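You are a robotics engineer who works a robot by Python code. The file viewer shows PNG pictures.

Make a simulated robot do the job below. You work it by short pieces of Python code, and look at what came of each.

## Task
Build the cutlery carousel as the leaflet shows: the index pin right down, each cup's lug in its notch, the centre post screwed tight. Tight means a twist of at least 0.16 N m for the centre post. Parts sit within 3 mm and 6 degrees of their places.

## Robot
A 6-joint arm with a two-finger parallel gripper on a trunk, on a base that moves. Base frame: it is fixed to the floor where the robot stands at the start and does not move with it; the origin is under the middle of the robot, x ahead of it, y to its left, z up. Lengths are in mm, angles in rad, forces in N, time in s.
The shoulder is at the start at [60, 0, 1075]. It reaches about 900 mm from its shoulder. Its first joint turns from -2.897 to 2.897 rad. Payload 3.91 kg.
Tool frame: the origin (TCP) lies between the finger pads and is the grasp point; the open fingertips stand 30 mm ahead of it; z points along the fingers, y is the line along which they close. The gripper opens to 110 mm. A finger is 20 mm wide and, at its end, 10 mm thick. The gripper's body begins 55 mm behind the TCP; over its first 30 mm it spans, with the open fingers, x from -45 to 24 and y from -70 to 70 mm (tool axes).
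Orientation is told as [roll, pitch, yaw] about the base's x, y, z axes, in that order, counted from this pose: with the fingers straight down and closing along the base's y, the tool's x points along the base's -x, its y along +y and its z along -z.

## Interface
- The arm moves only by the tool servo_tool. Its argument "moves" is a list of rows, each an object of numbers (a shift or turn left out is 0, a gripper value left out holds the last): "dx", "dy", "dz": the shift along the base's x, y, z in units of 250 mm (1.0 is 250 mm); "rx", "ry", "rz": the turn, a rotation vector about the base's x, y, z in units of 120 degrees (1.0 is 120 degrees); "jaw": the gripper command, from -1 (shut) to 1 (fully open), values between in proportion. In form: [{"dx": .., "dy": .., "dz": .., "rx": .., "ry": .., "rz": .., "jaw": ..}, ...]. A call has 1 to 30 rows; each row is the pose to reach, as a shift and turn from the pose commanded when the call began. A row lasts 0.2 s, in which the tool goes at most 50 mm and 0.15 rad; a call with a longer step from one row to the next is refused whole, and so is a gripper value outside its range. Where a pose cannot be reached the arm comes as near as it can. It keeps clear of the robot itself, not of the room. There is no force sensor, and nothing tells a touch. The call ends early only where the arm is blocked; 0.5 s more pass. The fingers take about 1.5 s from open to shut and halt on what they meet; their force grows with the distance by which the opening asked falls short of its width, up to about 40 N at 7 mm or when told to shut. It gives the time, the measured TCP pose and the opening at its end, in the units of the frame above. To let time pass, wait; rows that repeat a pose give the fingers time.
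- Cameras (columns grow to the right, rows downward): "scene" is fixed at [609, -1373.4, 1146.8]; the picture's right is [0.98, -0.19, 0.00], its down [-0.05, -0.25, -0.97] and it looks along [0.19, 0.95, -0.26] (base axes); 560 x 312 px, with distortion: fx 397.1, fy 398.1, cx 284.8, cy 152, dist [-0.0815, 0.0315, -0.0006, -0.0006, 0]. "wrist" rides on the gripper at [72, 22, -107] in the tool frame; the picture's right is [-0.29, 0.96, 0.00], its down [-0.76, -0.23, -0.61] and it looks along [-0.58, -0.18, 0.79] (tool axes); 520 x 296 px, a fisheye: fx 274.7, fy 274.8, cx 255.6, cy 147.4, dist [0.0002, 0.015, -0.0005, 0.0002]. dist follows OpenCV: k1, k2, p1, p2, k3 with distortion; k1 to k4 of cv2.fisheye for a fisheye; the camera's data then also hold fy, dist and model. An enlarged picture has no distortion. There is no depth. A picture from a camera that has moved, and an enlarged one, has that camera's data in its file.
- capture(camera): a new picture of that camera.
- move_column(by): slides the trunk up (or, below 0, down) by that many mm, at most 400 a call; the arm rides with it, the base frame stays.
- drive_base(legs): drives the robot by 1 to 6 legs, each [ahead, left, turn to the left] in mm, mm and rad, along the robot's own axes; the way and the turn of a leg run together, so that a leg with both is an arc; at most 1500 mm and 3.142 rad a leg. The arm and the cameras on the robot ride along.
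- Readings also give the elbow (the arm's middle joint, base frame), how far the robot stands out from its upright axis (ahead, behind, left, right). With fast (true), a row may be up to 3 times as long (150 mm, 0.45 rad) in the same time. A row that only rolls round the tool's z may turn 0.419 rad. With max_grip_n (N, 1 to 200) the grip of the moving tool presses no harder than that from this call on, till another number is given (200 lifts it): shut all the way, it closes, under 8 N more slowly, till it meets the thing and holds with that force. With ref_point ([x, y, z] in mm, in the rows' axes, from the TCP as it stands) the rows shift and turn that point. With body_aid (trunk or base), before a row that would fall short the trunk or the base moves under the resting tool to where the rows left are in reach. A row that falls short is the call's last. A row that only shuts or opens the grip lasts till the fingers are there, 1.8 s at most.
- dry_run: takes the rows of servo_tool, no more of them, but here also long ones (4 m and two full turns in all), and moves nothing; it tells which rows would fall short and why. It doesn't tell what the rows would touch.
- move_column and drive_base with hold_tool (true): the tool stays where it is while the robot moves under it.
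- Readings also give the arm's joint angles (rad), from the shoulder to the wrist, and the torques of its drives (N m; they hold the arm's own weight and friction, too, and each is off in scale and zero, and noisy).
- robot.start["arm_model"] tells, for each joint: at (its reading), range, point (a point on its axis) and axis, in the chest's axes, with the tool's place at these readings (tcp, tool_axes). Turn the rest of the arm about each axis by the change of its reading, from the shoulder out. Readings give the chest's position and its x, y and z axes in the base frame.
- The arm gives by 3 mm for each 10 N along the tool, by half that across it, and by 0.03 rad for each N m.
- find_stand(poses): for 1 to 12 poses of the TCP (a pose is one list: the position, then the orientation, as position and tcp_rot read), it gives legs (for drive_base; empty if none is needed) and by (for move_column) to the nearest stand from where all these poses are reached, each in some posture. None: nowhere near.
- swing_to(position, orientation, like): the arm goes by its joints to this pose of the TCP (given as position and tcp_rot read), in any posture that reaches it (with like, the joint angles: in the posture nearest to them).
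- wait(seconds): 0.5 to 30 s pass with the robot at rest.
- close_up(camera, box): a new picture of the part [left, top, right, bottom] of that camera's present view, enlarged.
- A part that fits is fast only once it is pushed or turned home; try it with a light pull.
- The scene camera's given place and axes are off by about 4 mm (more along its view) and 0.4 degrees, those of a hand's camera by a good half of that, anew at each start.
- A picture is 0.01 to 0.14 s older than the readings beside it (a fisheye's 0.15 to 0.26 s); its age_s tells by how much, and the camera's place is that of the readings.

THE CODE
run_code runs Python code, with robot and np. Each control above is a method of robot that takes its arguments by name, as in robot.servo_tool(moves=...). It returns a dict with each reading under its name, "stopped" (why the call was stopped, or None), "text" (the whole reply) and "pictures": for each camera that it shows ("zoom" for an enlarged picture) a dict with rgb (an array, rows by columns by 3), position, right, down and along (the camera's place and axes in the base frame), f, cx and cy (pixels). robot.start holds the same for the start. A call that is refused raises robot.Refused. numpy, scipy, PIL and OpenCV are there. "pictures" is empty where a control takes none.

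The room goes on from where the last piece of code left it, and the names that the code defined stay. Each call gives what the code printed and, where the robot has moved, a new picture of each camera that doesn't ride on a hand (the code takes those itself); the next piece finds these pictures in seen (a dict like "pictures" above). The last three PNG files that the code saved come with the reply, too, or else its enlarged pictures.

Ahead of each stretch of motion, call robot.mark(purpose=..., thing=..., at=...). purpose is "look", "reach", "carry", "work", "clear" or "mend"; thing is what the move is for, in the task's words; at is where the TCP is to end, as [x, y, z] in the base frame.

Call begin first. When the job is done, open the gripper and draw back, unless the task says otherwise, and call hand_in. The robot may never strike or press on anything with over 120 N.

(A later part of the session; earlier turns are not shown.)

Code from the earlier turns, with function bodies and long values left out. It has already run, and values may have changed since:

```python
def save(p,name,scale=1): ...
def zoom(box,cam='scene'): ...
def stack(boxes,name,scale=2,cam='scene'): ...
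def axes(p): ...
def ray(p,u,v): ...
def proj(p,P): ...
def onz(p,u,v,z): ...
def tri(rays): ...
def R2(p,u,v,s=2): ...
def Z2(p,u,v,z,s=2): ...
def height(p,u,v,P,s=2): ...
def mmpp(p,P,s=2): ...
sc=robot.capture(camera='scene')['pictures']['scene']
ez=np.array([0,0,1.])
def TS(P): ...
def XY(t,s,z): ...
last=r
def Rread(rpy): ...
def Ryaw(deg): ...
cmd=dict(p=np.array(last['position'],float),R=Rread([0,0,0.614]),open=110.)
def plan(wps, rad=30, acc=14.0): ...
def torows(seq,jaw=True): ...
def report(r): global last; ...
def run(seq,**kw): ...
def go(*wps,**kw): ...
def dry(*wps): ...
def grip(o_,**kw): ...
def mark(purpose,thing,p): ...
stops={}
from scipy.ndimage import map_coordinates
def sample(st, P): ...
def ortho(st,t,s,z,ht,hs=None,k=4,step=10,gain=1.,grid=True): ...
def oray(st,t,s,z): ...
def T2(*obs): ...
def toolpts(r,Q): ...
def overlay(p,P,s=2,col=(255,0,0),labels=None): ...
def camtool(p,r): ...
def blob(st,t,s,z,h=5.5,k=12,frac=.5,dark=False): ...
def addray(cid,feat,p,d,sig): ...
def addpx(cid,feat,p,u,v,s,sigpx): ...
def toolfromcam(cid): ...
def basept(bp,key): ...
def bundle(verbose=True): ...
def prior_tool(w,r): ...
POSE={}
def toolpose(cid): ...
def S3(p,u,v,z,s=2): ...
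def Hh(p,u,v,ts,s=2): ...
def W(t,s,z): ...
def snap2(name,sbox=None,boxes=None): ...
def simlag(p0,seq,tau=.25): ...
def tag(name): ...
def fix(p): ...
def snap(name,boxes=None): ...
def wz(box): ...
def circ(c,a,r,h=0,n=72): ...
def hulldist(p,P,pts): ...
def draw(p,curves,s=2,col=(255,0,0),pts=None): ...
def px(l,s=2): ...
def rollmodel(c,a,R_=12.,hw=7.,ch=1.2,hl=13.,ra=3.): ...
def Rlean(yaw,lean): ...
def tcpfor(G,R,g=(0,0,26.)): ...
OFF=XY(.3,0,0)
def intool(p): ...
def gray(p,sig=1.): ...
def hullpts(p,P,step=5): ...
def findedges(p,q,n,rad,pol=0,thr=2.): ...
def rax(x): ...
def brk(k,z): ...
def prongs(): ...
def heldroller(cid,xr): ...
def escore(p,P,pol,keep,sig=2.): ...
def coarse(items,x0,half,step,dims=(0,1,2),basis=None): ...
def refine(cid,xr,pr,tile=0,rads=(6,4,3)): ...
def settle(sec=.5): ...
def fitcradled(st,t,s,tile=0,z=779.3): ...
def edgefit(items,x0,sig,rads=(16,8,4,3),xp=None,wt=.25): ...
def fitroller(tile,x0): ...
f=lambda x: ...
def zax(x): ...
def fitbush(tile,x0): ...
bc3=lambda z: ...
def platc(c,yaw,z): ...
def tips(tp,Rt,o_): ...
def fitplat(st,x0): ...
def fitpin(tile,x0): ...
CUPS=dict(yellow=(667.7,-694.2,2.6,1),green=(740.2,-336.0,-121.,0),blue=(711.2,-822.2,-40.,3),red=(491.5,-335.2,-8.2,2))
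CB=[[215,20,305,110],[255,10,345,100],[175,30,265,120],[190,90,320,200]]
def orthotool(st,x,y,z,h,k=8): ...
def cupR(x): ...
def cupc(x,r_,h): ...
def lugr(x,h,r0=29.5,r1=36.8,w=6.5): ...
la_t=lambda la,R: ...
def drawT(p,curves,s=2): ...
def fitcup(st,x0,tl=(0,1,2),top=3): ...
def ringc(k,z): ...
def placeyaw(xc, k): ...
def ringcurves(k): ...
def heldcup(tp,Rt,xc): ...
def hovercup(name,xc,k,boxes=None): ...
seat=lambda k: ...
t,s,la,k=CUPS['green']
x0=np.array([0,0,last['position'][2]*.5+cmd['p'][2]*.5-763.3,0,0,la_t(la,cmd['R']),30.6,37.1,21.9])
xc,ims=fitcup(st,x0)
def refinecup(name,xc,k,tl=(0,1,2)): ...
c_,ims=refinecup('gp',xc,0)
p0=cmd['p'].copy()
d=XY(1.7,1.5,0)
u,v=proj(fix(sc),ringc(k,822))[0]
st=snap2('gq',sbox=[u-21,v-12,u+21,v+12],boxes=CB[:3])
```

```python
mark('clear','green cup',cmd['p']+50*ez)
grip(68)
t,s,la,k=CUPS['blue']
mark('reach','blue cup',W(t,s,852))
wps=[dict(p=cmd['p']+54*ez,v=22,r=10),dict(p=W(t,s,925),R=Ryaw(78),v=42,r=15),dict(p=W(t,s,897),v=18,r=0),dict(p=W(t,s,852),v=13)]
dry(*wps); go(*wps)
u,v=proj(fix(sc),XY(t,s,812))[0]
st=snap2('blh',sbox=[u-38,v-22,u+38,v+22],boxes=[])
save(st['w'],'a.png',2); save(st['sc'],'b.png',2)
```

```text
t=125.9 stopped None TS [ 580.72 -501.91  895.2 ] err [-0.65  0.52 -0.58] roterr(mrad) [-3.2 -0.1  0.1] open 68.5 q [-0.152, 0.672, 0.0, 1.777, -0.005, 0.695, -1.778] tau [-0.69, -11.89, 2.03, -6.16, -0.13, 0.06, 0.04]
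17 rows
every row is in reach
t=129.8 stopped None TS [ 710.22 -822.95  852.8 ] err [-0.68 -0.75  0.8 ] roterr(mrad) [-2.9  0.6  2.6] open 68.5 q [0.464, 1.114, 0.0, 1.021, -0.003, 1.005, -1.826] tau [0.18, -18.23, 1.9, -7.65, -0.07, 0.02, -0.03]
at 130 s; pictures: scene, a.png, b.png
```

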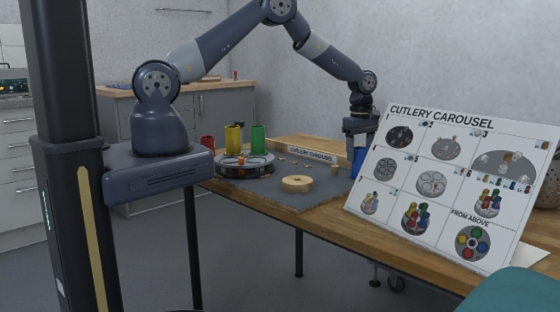

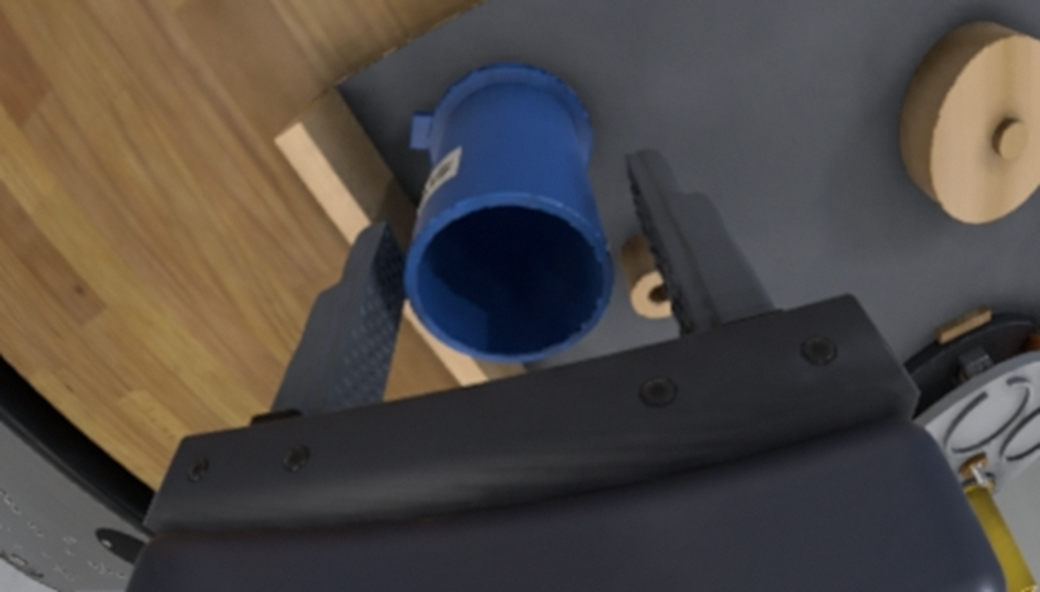

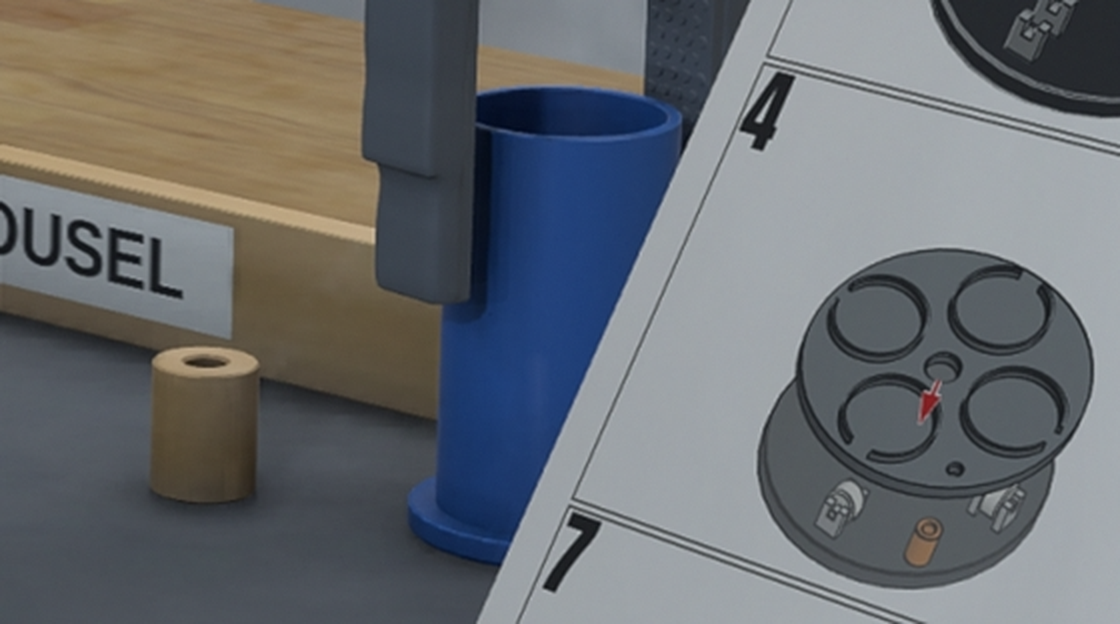

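```python
grip(0,max_grip_n=25)
st=snap2('blg',boxes=CB)
x0=np.array([0,0,last['position'][2]*.5+cmd['p'][2]*.5-763.3,0,0,la_t(la,cmd['R']),30.6,37.1,21.9])
xc,ims=fitcup(st,x0); save(np.hstack([ims[0],ims[2]]),'c.png',.8)
def escore(p,P,pol,keep,sig=2.):
    q,n=hullpts(p,P,6); m=(q>2).all(1)&(q[:,0]<p['rgb'].shape[1]-3)&(q[:,1]<p['rgb'].shape[0]-3)
    if keep is not None: m&=keep(q,n)
    q,n=q[m],n[m]
    if len(q)<3: return 0.
    G=gray(p,sig); A_=q+n*1.5; B_=q-n*1.5
    D=np.stack([map_coordinates(g_,[B_[:,1],B_[:,0]],order=1,mode='nearest')-map_coordinates(g_,[A_[:,1],A_[:,0]],order=1,mode='nearest') for g_ in G],-1)
    v=np.linalg.norm(D,axis=1)/1.73 if pol==0 else pol*D.mean(1)
    return np.clip(v,-15,15).mean()
if 47<last['opening']<51 and abs(xc[5]-x0[5])<.08:
    yw=(placeyaw(xc,k)+180)%360-180; print(yw); Rp=Ryaw(yw); g=xc[:3]; p0=cmd['p'].copy()
    mark('carry','blue cup',tcpfor(ringc(k,808),Rp,g))
    go(dict(p=p0+XY(0,0,72),v=26,r=25),dict(p=tcpfor(ringc(k,842)-OFF,Rp,g),R=Rp,v=38,r=10),dict(p=tcpfor(ringc(k,818)-OFF,Rp,g),v=9))
    st,tp,Rt=hovercup('blp',xc,k)
    cv=ringcurves(k)+heldcup(tp,Rt,xc)
    save(np.hstack([draw(st['tiles'][i],cv) for i in (2,1)]),'a.png',.8); save(draw(st['sc'],cv),'b.png')
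    c_,ims=refinecup('blp',xc,k)
```

```text
t=131.3 stopped None TS [ 710.26 -823.59  852.9 ] err [-0.64 -1.39  0.9 ] roterr(mrad) [-3.3  3.8 -0.4] open 49.4 q [0.463, 1.115, 0.0, 1.016, -0.003, 1.012, -1.824] tau [-0.61, -17.87, 1.75, -8.74, -0.03, 0.1, -0.01]
edges [119, 6, 66, 0, 63, 37, 78, 71] median px 0.39 inliers 0.98
cup in tool [-0.37  0.03 88.72] [  0.06  -0.04 -62.68] [30.63 36.69 22.07]
24.97340356408057
t=135.3 stopped None TS [ 516.29 -561.58  907.  ] err [-0.18 -0.57  0.28] roterr(mrad) [-2.3 -2.2  5.1] open 49.4 q [0.0, 0.527, 0.0, 2.002, 0.0, 0.609, -0.442] tau [0.33, -9.81, 1.93, -5.41, 0.01, 0.07, -0.02]
t=135.8 stopped None TS [ 516.37 -561.63  907.1 ] err [-0.1  -0.62  0.38] roterr(mrad) [-0.5 -1.3  2.1] open 49.4 q [0.0, 0.527, 0.0, 2.002, 0.0, 0.609, -0.442] tau [-0.65, -10.45, 1.93, -5.71, -0.04, 0.06, -0.05]
edges [138, 105, 79, 53, 47, 19, 43, 59, 53, 47] median px 0.3 inliers 0.92
delta [-0.11 -0.36 -0.09] cup foot [ 516.99 -561.18  817.91] ring [ 517.1  -560.82  808.  ]
at 136 s; pictures: scene, c.png, a.png, b.png
```

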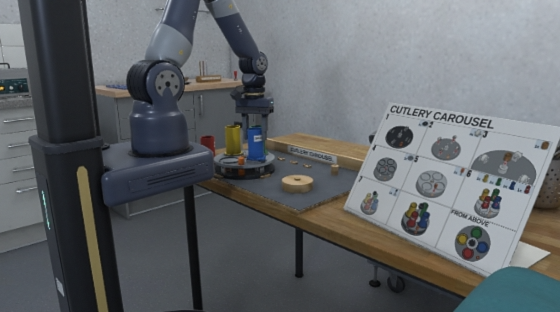

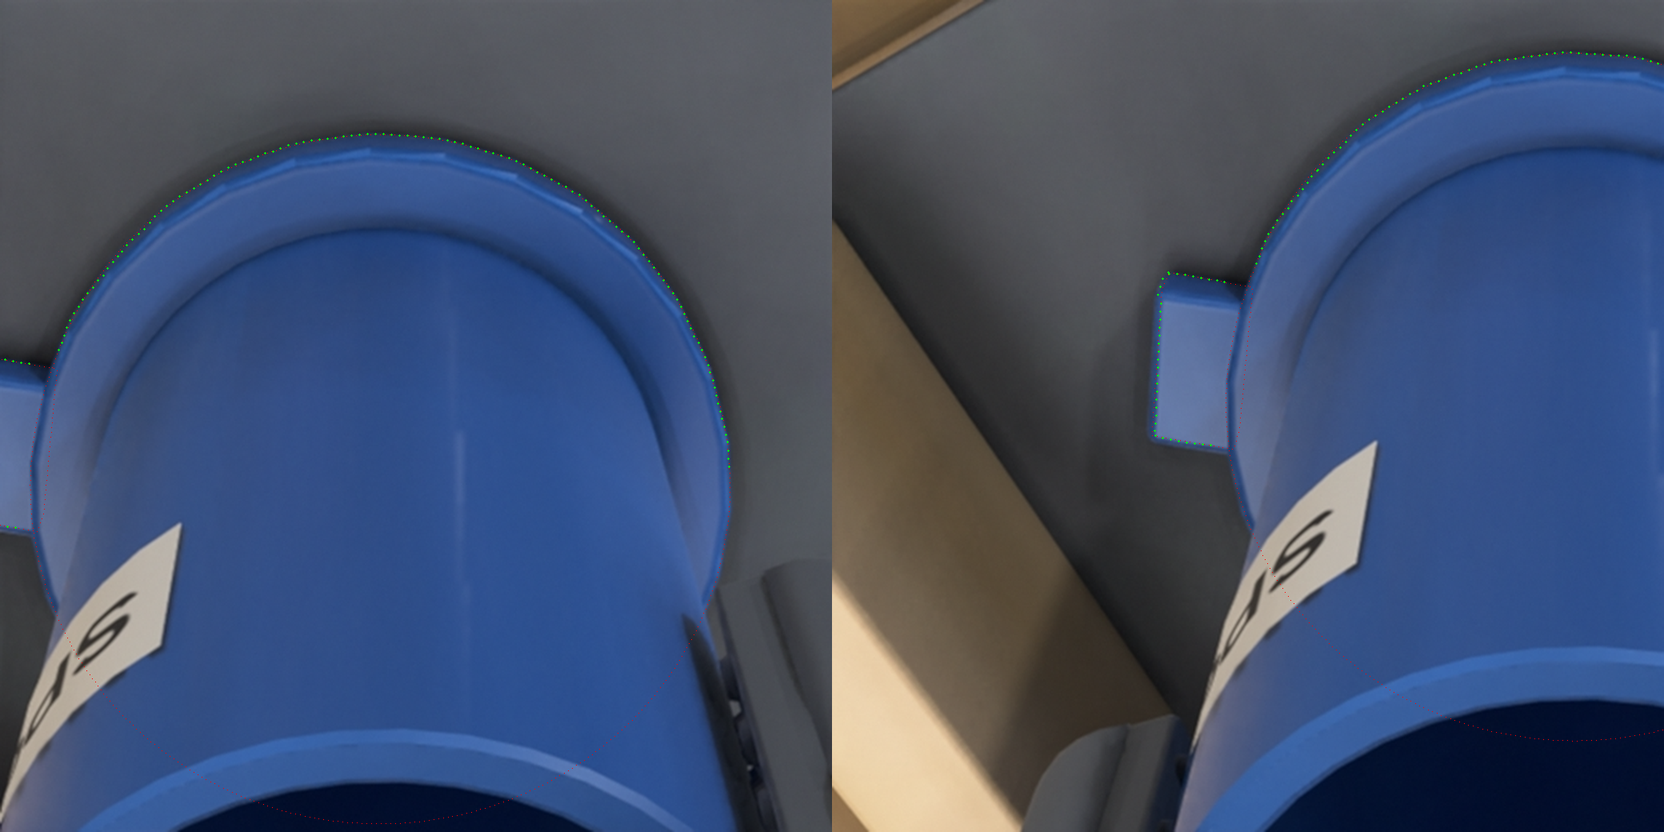

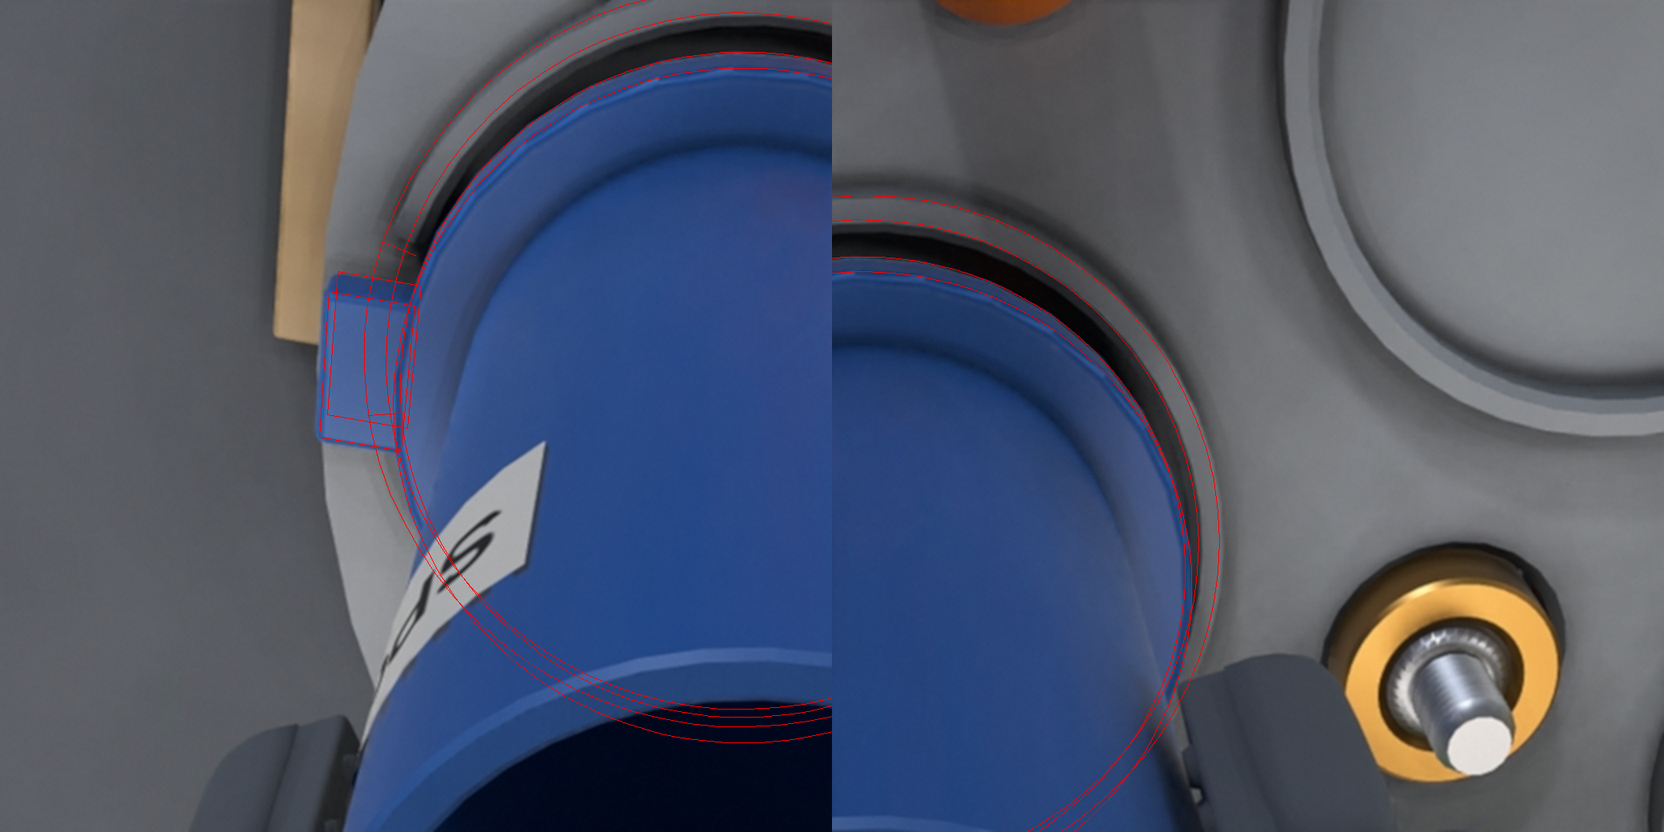

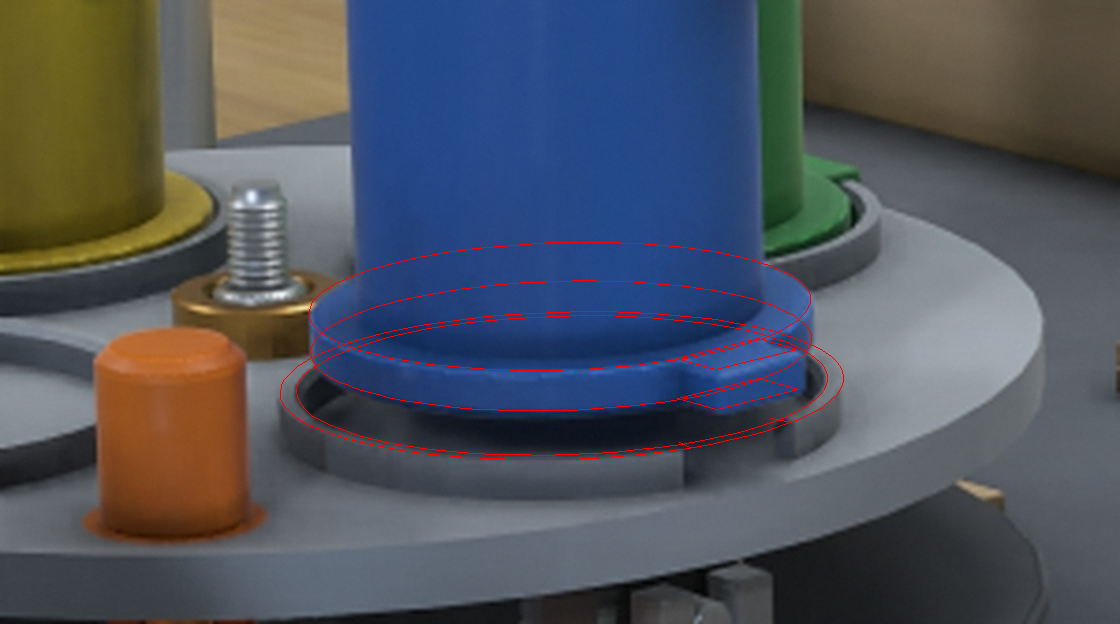

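```python
go(dict(p=cmd['p']+XY(0,.3,-10.5),v=4))
u,v=proj(fix(sc),ringc(k,822))[0]
st=snap2('blq',sbox=[u-21,v-12,u+21,v+12],boxes=CB[:3])
save(np.hstack([st['tiles'][i]['rgb'] for i in (2,1)]),'a.png',1.6); save(draw(st['sc'],seat(k)),'b.png')
```

```text
t=136.7 stopped None TS [ 515.34 -561.88  898.9 ] err [-1.13 -1.17  2.68] roterr(mrad) [ 0.4 -0.9  2.1] open 49.4 q [-0.002, 0.553, 0.0, 2.005, 0.002, 0.579, -0.442] tau [0.17, -8.41, 1.92, -4.23, -0.13, 0.08, -0.05]
at 137 s; pictures: scene, a.png, b.png
```

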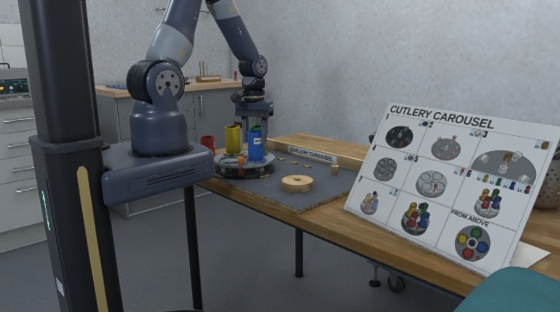

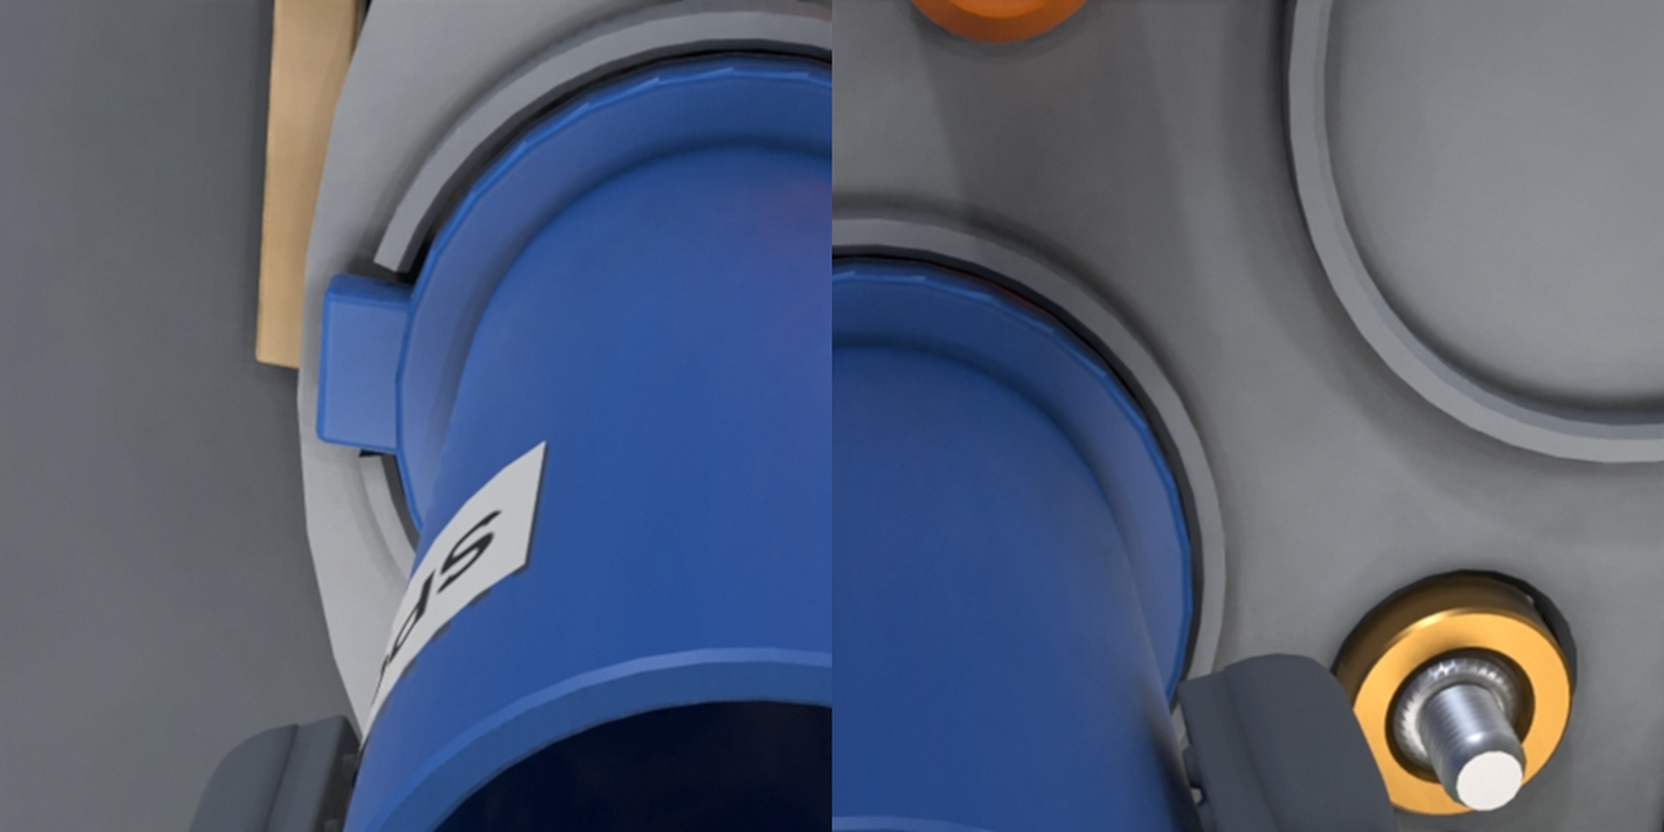

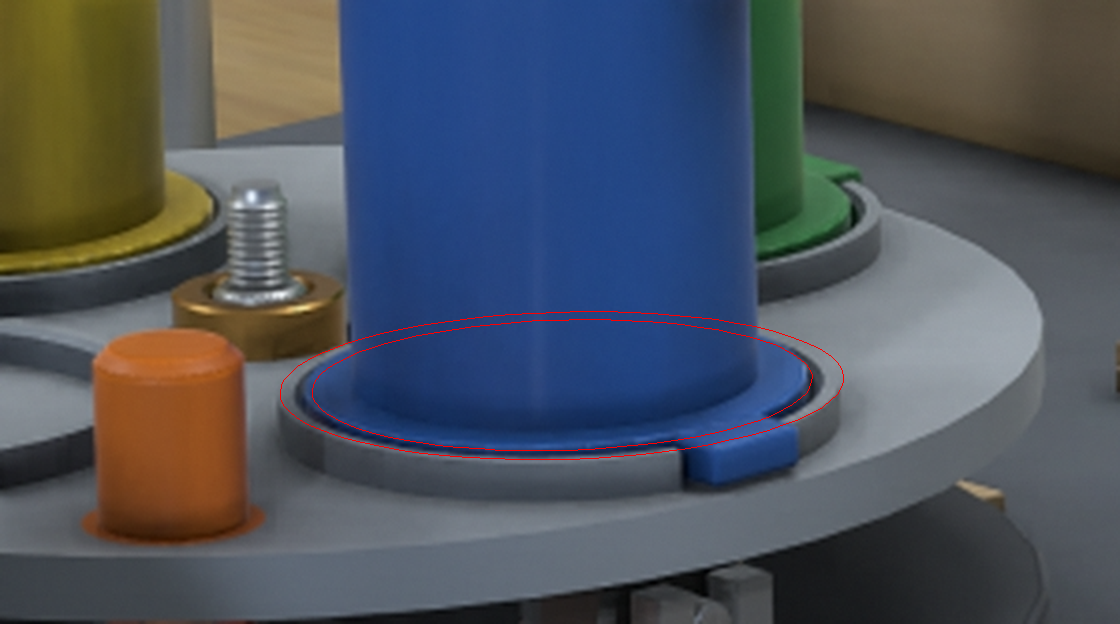

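```python
mark('clear','blue cup',cmd['p']+50*ez)
grip(68)
t,s,la,k=CUPS['red']
mark('reach','red cup',W(t,s,852))
wps=[dict(p=cmd['p']+60*ez,v=22,r=8),dict(p=W(t,s,953),R=Ryaw(-14),v=40,r=12),dict(p=W(t,s,900),v=22,r=0),dict(p=W(t,s,852),v=13)]
go(*wps)
u,v=proj(fix(sc),XY(t,s,822))[0]
st=snap2('rh',sbox=[u-38,v-22,u+38,v+22],boxes=[])
save(st['w'],'a.png',2); save(st['sc'],'b.png',2)
```

```text
t=137.5 stopped None TS [ 516.28 -561.08  897.1 ] err [-0.19 -0.37  0.88] roterr(mrad) [1.4 1.8 3.1] open 67.2 q [0.0, 0.559, 0.0, 2.005, 0.003, 0.578, -0.443] tau [-0.73, -10.44, 2.0, -4.77, -0.15, 0.05, -0.01]
t=141.2 stopped None TS [ 490.07 -334.55  851.2 ] err [-1.13  0.65 -0.8 ] roterr(mrad) [-2.2  3.6  3.4] open 67.2 q [-0.644, 0.757, 0.0, 1.84, 0.003, 0.548, 0.881] tau [0.25, -11.87, 1.95, -5.27, -0.11, -0.03, -0.05]
at 141 s; pictures: scene, a.png, b.png
```

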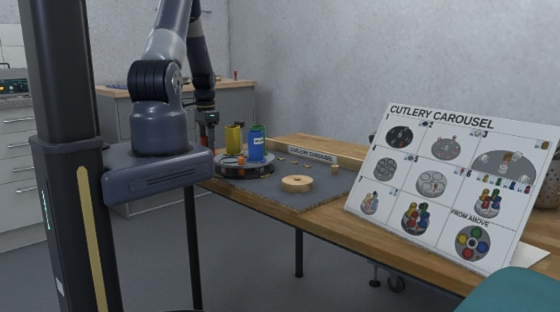

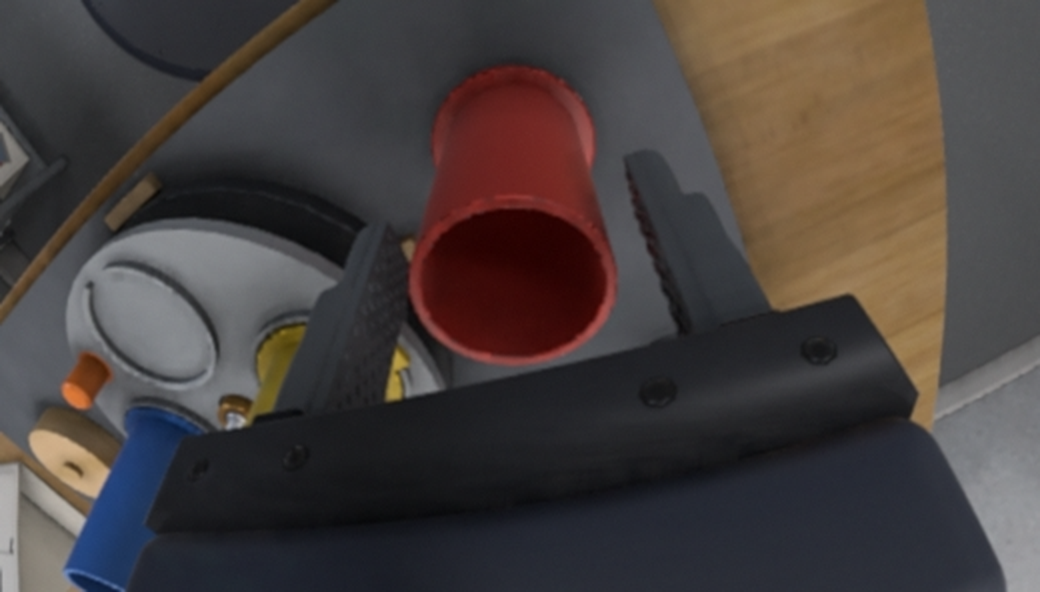

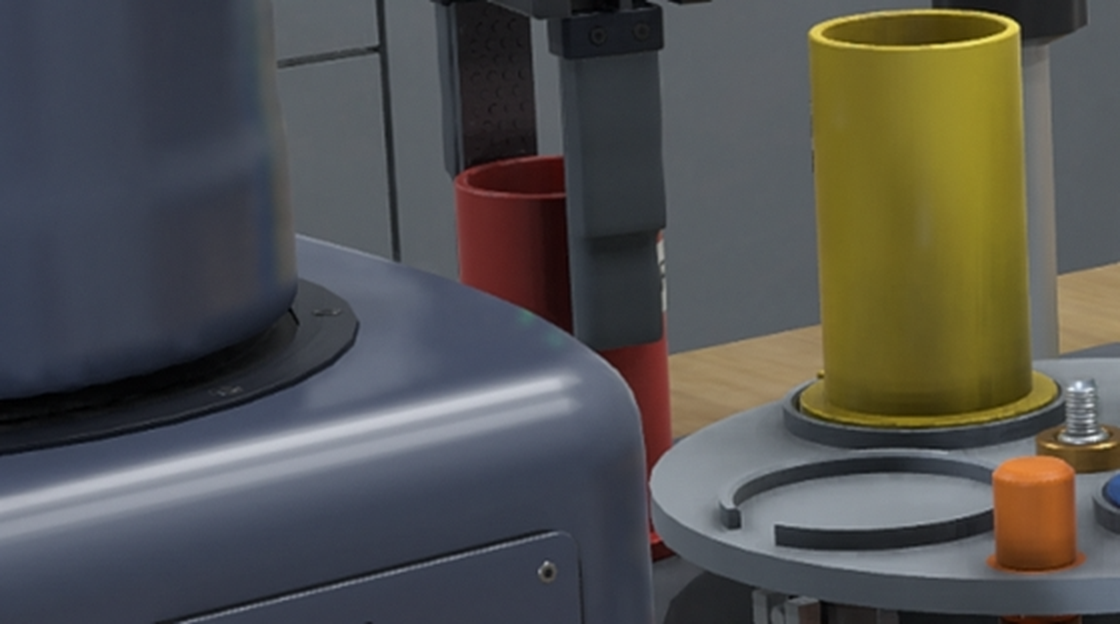

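```python
grip(0,max_grip_n=25)
st=snap2('rg',boxes=CB)
x0=np.array([0,0,last['position'][2]*.5+cmd['p'][2]*.5-763.3,0,0,la_t(la,Rread(last['tcp_rot'])),30.6,37.1,21.9])
xc,ims=fitcup(st,x0); xc[5]=x0[5]; xc[7]=37.1; save(np.hstack([ims[0],ims[2]]),'c.png',.8)
if 47<last['opening']<51 and abs(xc[0])<3:
    yw=(placeyaw(xc,k))%360; print(yw); Rp=Ryaw(yw); g=xc[:3]; p0=cmd['p'].copy(); Y=lambda f:Ryaw(-14+(yw+14)*f)
    wps=[dict(p=p0+8*ez,v=14,r=0),dict(p=p0+XY(-12,0,66),R=Y(.3),v=30,r=22),dict(p=W(430,-410,928),R=Y(.65),v=30,r=40),dict(p=tcpfor(ringc(k,838)-OFF+XY(-8,0,0),Rp,g),R=Rp,v=30,r=10),dict(p=tcpfor(ringc(k,818)-OFF,Rp,g),v=9)]
    dry(*wps); print(len(plan(wps)))
```

```text
t=142.3 stopped None TS [ 490.36 -334.14  851.1 ] err [-0.84  1.06 -0.9 ] roterr(mrad) [-1.   0.2  3.3] open 49.1 q [-0.644, 0.756, 0.0, 1.843, 0.0, 0.543, 0.885] tau [-0.13, -12.16, 1.76, -5.08, -0.08, 0.15, 0.04]
edges [134, 67, 79, 79, 72] median px 0.36 inliers 1.0
cup in tool [-0.34  0.12 87.78] [  0.02   0.07 174.39] [30.65 37.1  22.02]
172.04171992361154
39 rows
would fall short: row 28, 29, 30 (row 28: joint 6 at its end (1 is at the shoulder); short by 1.0 mm and 0.524 rad; another posture of the arm reaches the last pose; with body_aid the robot looks for a place from which the rows are in reach)
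39
at 142 s; pictures: scene, c.png
```

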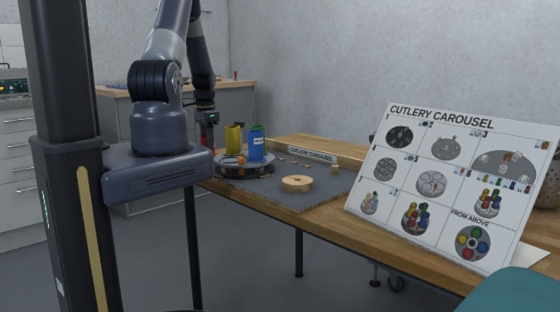

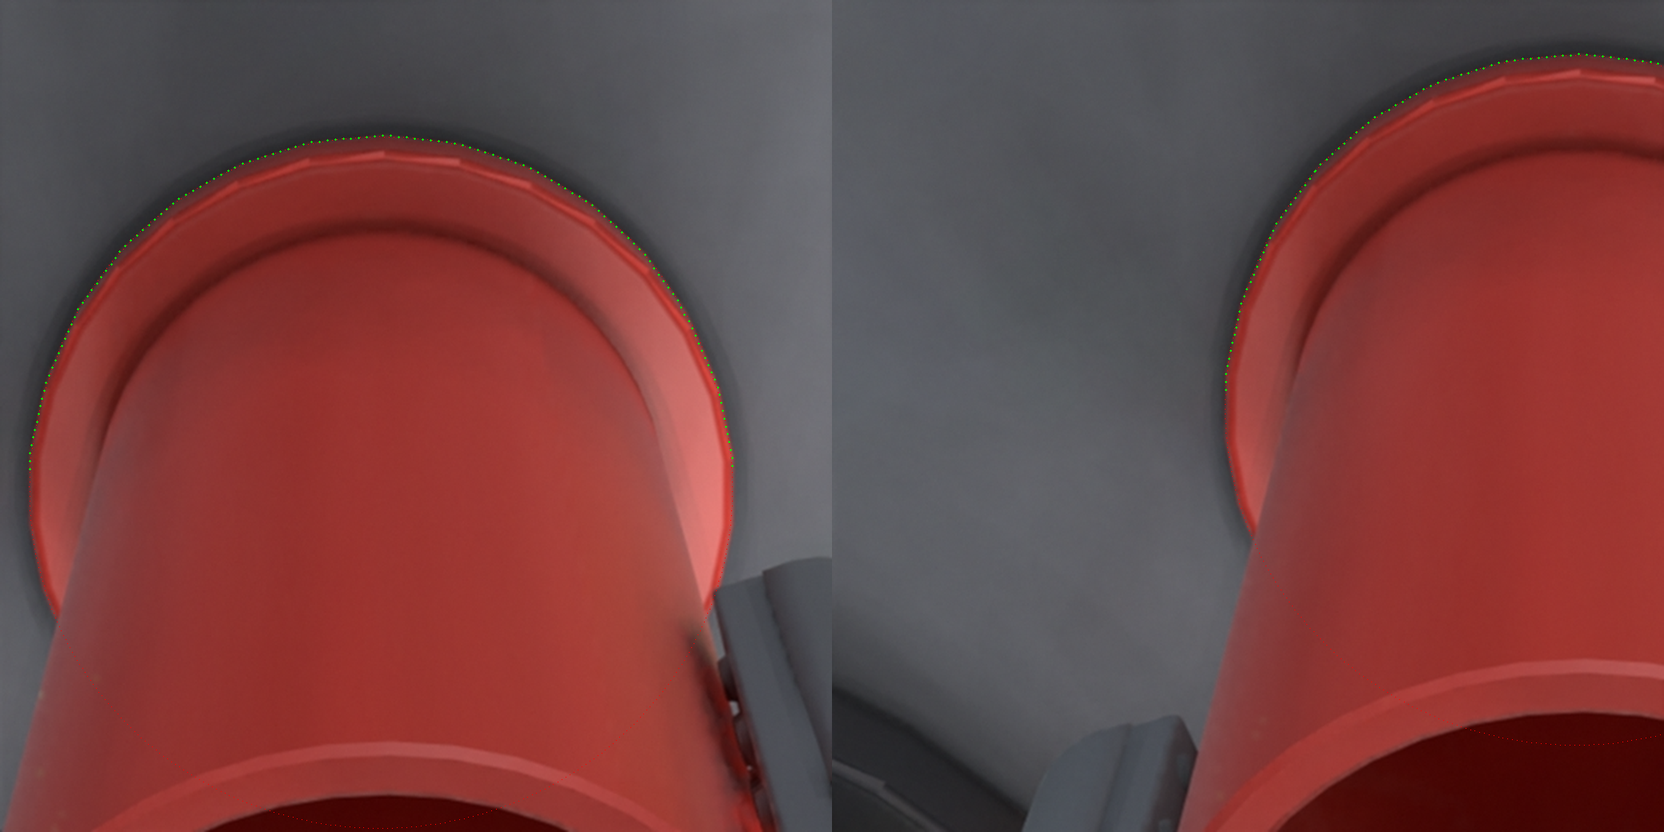

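```python
def torows(seq,jaw=True):
    rows=[]; prev=np.zeros(3)
    for p,R,o_ in seq:
        d=(p-cmd['p'])/250; rv=(R*cmd['R'].inv()).as_rotvec(); n=np.linalg.norm(rv)
        if n>1e-6: rv=min([rv+rv/n*2*np.pi*j for j in(-1,0,1)],key=lambda v_:np.linalg.norm(v_-prev))
        prev=rv; rv=rv/np.radians(120)
        row=dict(dx=float(d[0]),dy=float(d[1]),dz=float(d[2]),rx=float(rv[0]),ry=float(rv[1]),rz=float(rv[2]))
        if jaw: row['jaw']=float(np.clip(o_/55-1,-1,1))
        rows.append(row)
    return rows
wps=[dict(p=p0+8*ez,v=16,r=0),dict(p=p0+XY(-12,0,66),R=Y(.28),v=46,r=22),dict(p=W(430,-410,928),R=Y(.64),v=46,r=40),dict(p=tcpfor(ringc(k,836)-OFF+XY(-8,0,0),Rp,g),R=Rp,v=46,r=10),dict(p=tcpfor(ringc(k,818)-OFF,Rp,g),v=10)]
seq=plan(wps); print(len(seq))
txt=robot.dry_run(moves=torows([seq[int(i)] for i in np.linspace(0,len(seq)-1,min(30,len(seq)))]))['text']; print(txt)
if 'every row' in txt:
    mark('carry','red cup',tcpfor(ringc(k,808),Rp,g))
    run(seq)
    st,tp,Rt=hovercup('rp',xc,k)
    cv=ringcurves(k)+heldcup(tp,Rt,xc)
    save(np.hstack([draw(st['tiles'][i],cv) for i in (2,1)]),'a.png',.8); save(draw(st['sc'],cv),'b.png')
    c_,ims=refinecup('rp',xc,k); save(st['sc'],'c.png',2)
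```

```text
27
every row is in reach
t=148.1 stopped None TS [ 458.77 -498.29  905.3 ] err [-0.99  0.16 -0.48] roterr(mrad) [-1.3 -1.8 -0.5] open 49.1 q [-0.23, 0.45, 0.0, 2.161, -0.003, 0.529, -2.77] tau [-0.37, -8.72, 1.92, -4.4, -0.17, -0.01, 0.1]
t=148.6 stopped None TS [ 458.55 -498.26  905.5 ] err [-1.22  0.19 -0.28] roterr(mrad) [-1.3 -1.8 -2.5] open 49.1 q [-0.23, 0.449, 0.0, 2.161, -0.003, 0.531, -2.768] tau [-0.29, -8.58, 2.29, -4.98, -0.1, 0.03, 0.01]
edges [141, 103, 75, 32, 68, 70, 46, 33] median px 0.34 inliers 0.9
delta [-0.95 -0.23 -0.3 ] cup foot [ 458.76 -498.74  817.7 ] ring [ 459.71 -498.52  808.  ]
at 149 s; pictures: scene, a.png, b.png, c.png
```

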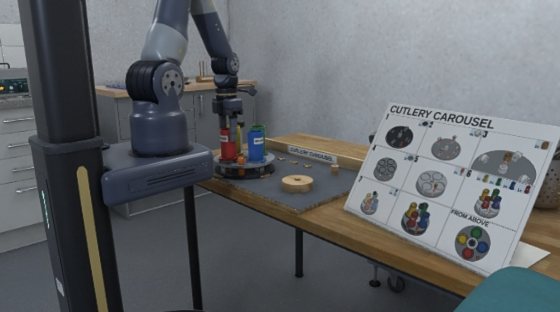

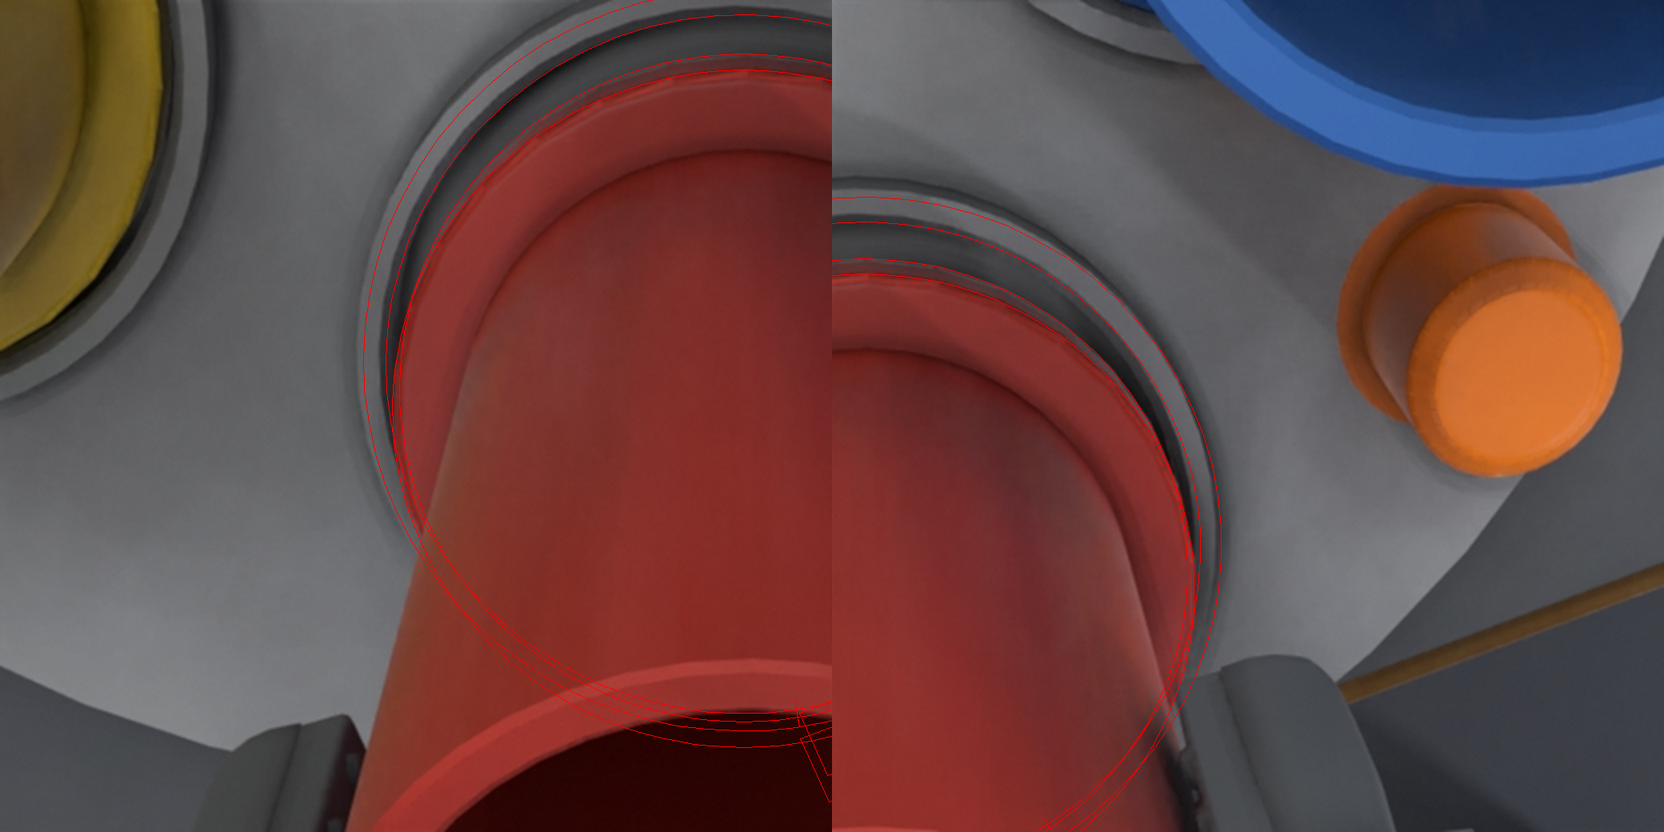

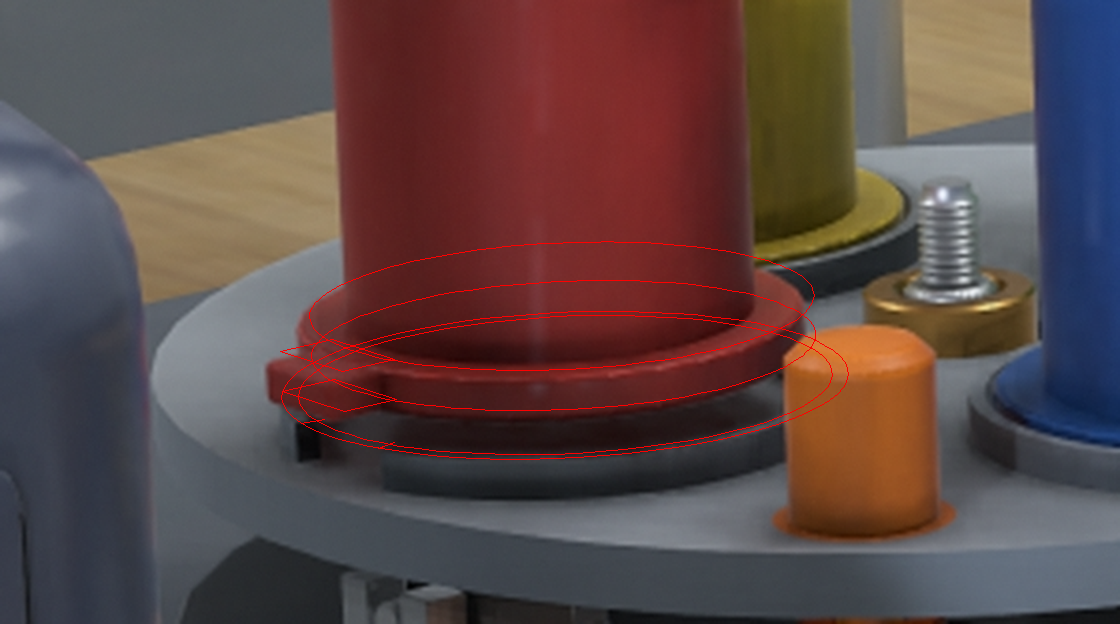

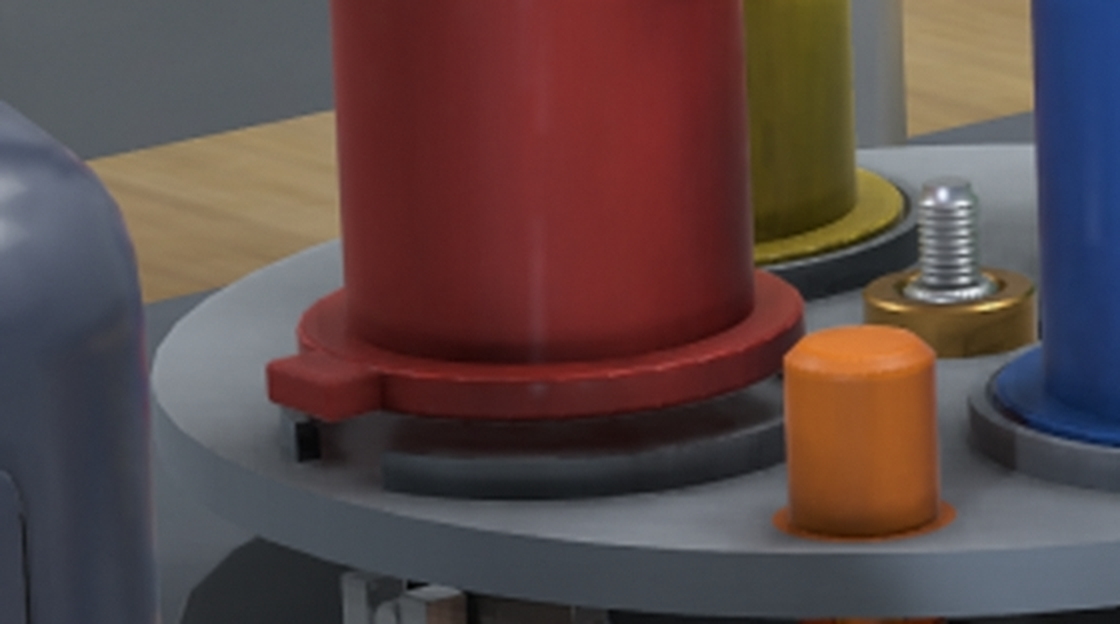

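```python
p0=cmd['p'].copy(); d=XY(.9,.1,0); ywr=yw+1.1
go(dict(p=p0+d-2*ez,R=Ryaw(ywr),v=6,r=.8),dict(p=p0+d-10.3*ez,v=3.5))
u,v=proj(fix(sc),ringc(k,822))[0]
st=snap2('rq',sbox=[u-21,v-12,u+21,v+12],boxes=CB[:3])
save(np.hstack([st['tiles'][i]['rgb'] for i in (2,1)]),'a.png',1.6); save(draw(st['sc'],seat(k)),'b.png')
save(np.hstack([ortho('s1',648,-324,768,45,k=7),ortho('s2',648,-324,768,45,k=7),ortho('s2',648,-324,893,45,k=7)]),'c.png')
```

```text
t=149.7 stopped None TS [ 459.57 -498.37  896.7 ] err [-1.09 -0.02  1.22] roterr(mrad) [-2.1 -0.7 -5.7] open 49.1 q [-0.23, 0.482, 0.0, 2.159, -0.003, 0.499, -2.784] tau [-0.68, -8.0, 1.93, -4.59, 0.01, -0.04, -0.04]
at 150 s; pictures: scene, a.png, b.png, c.png
```

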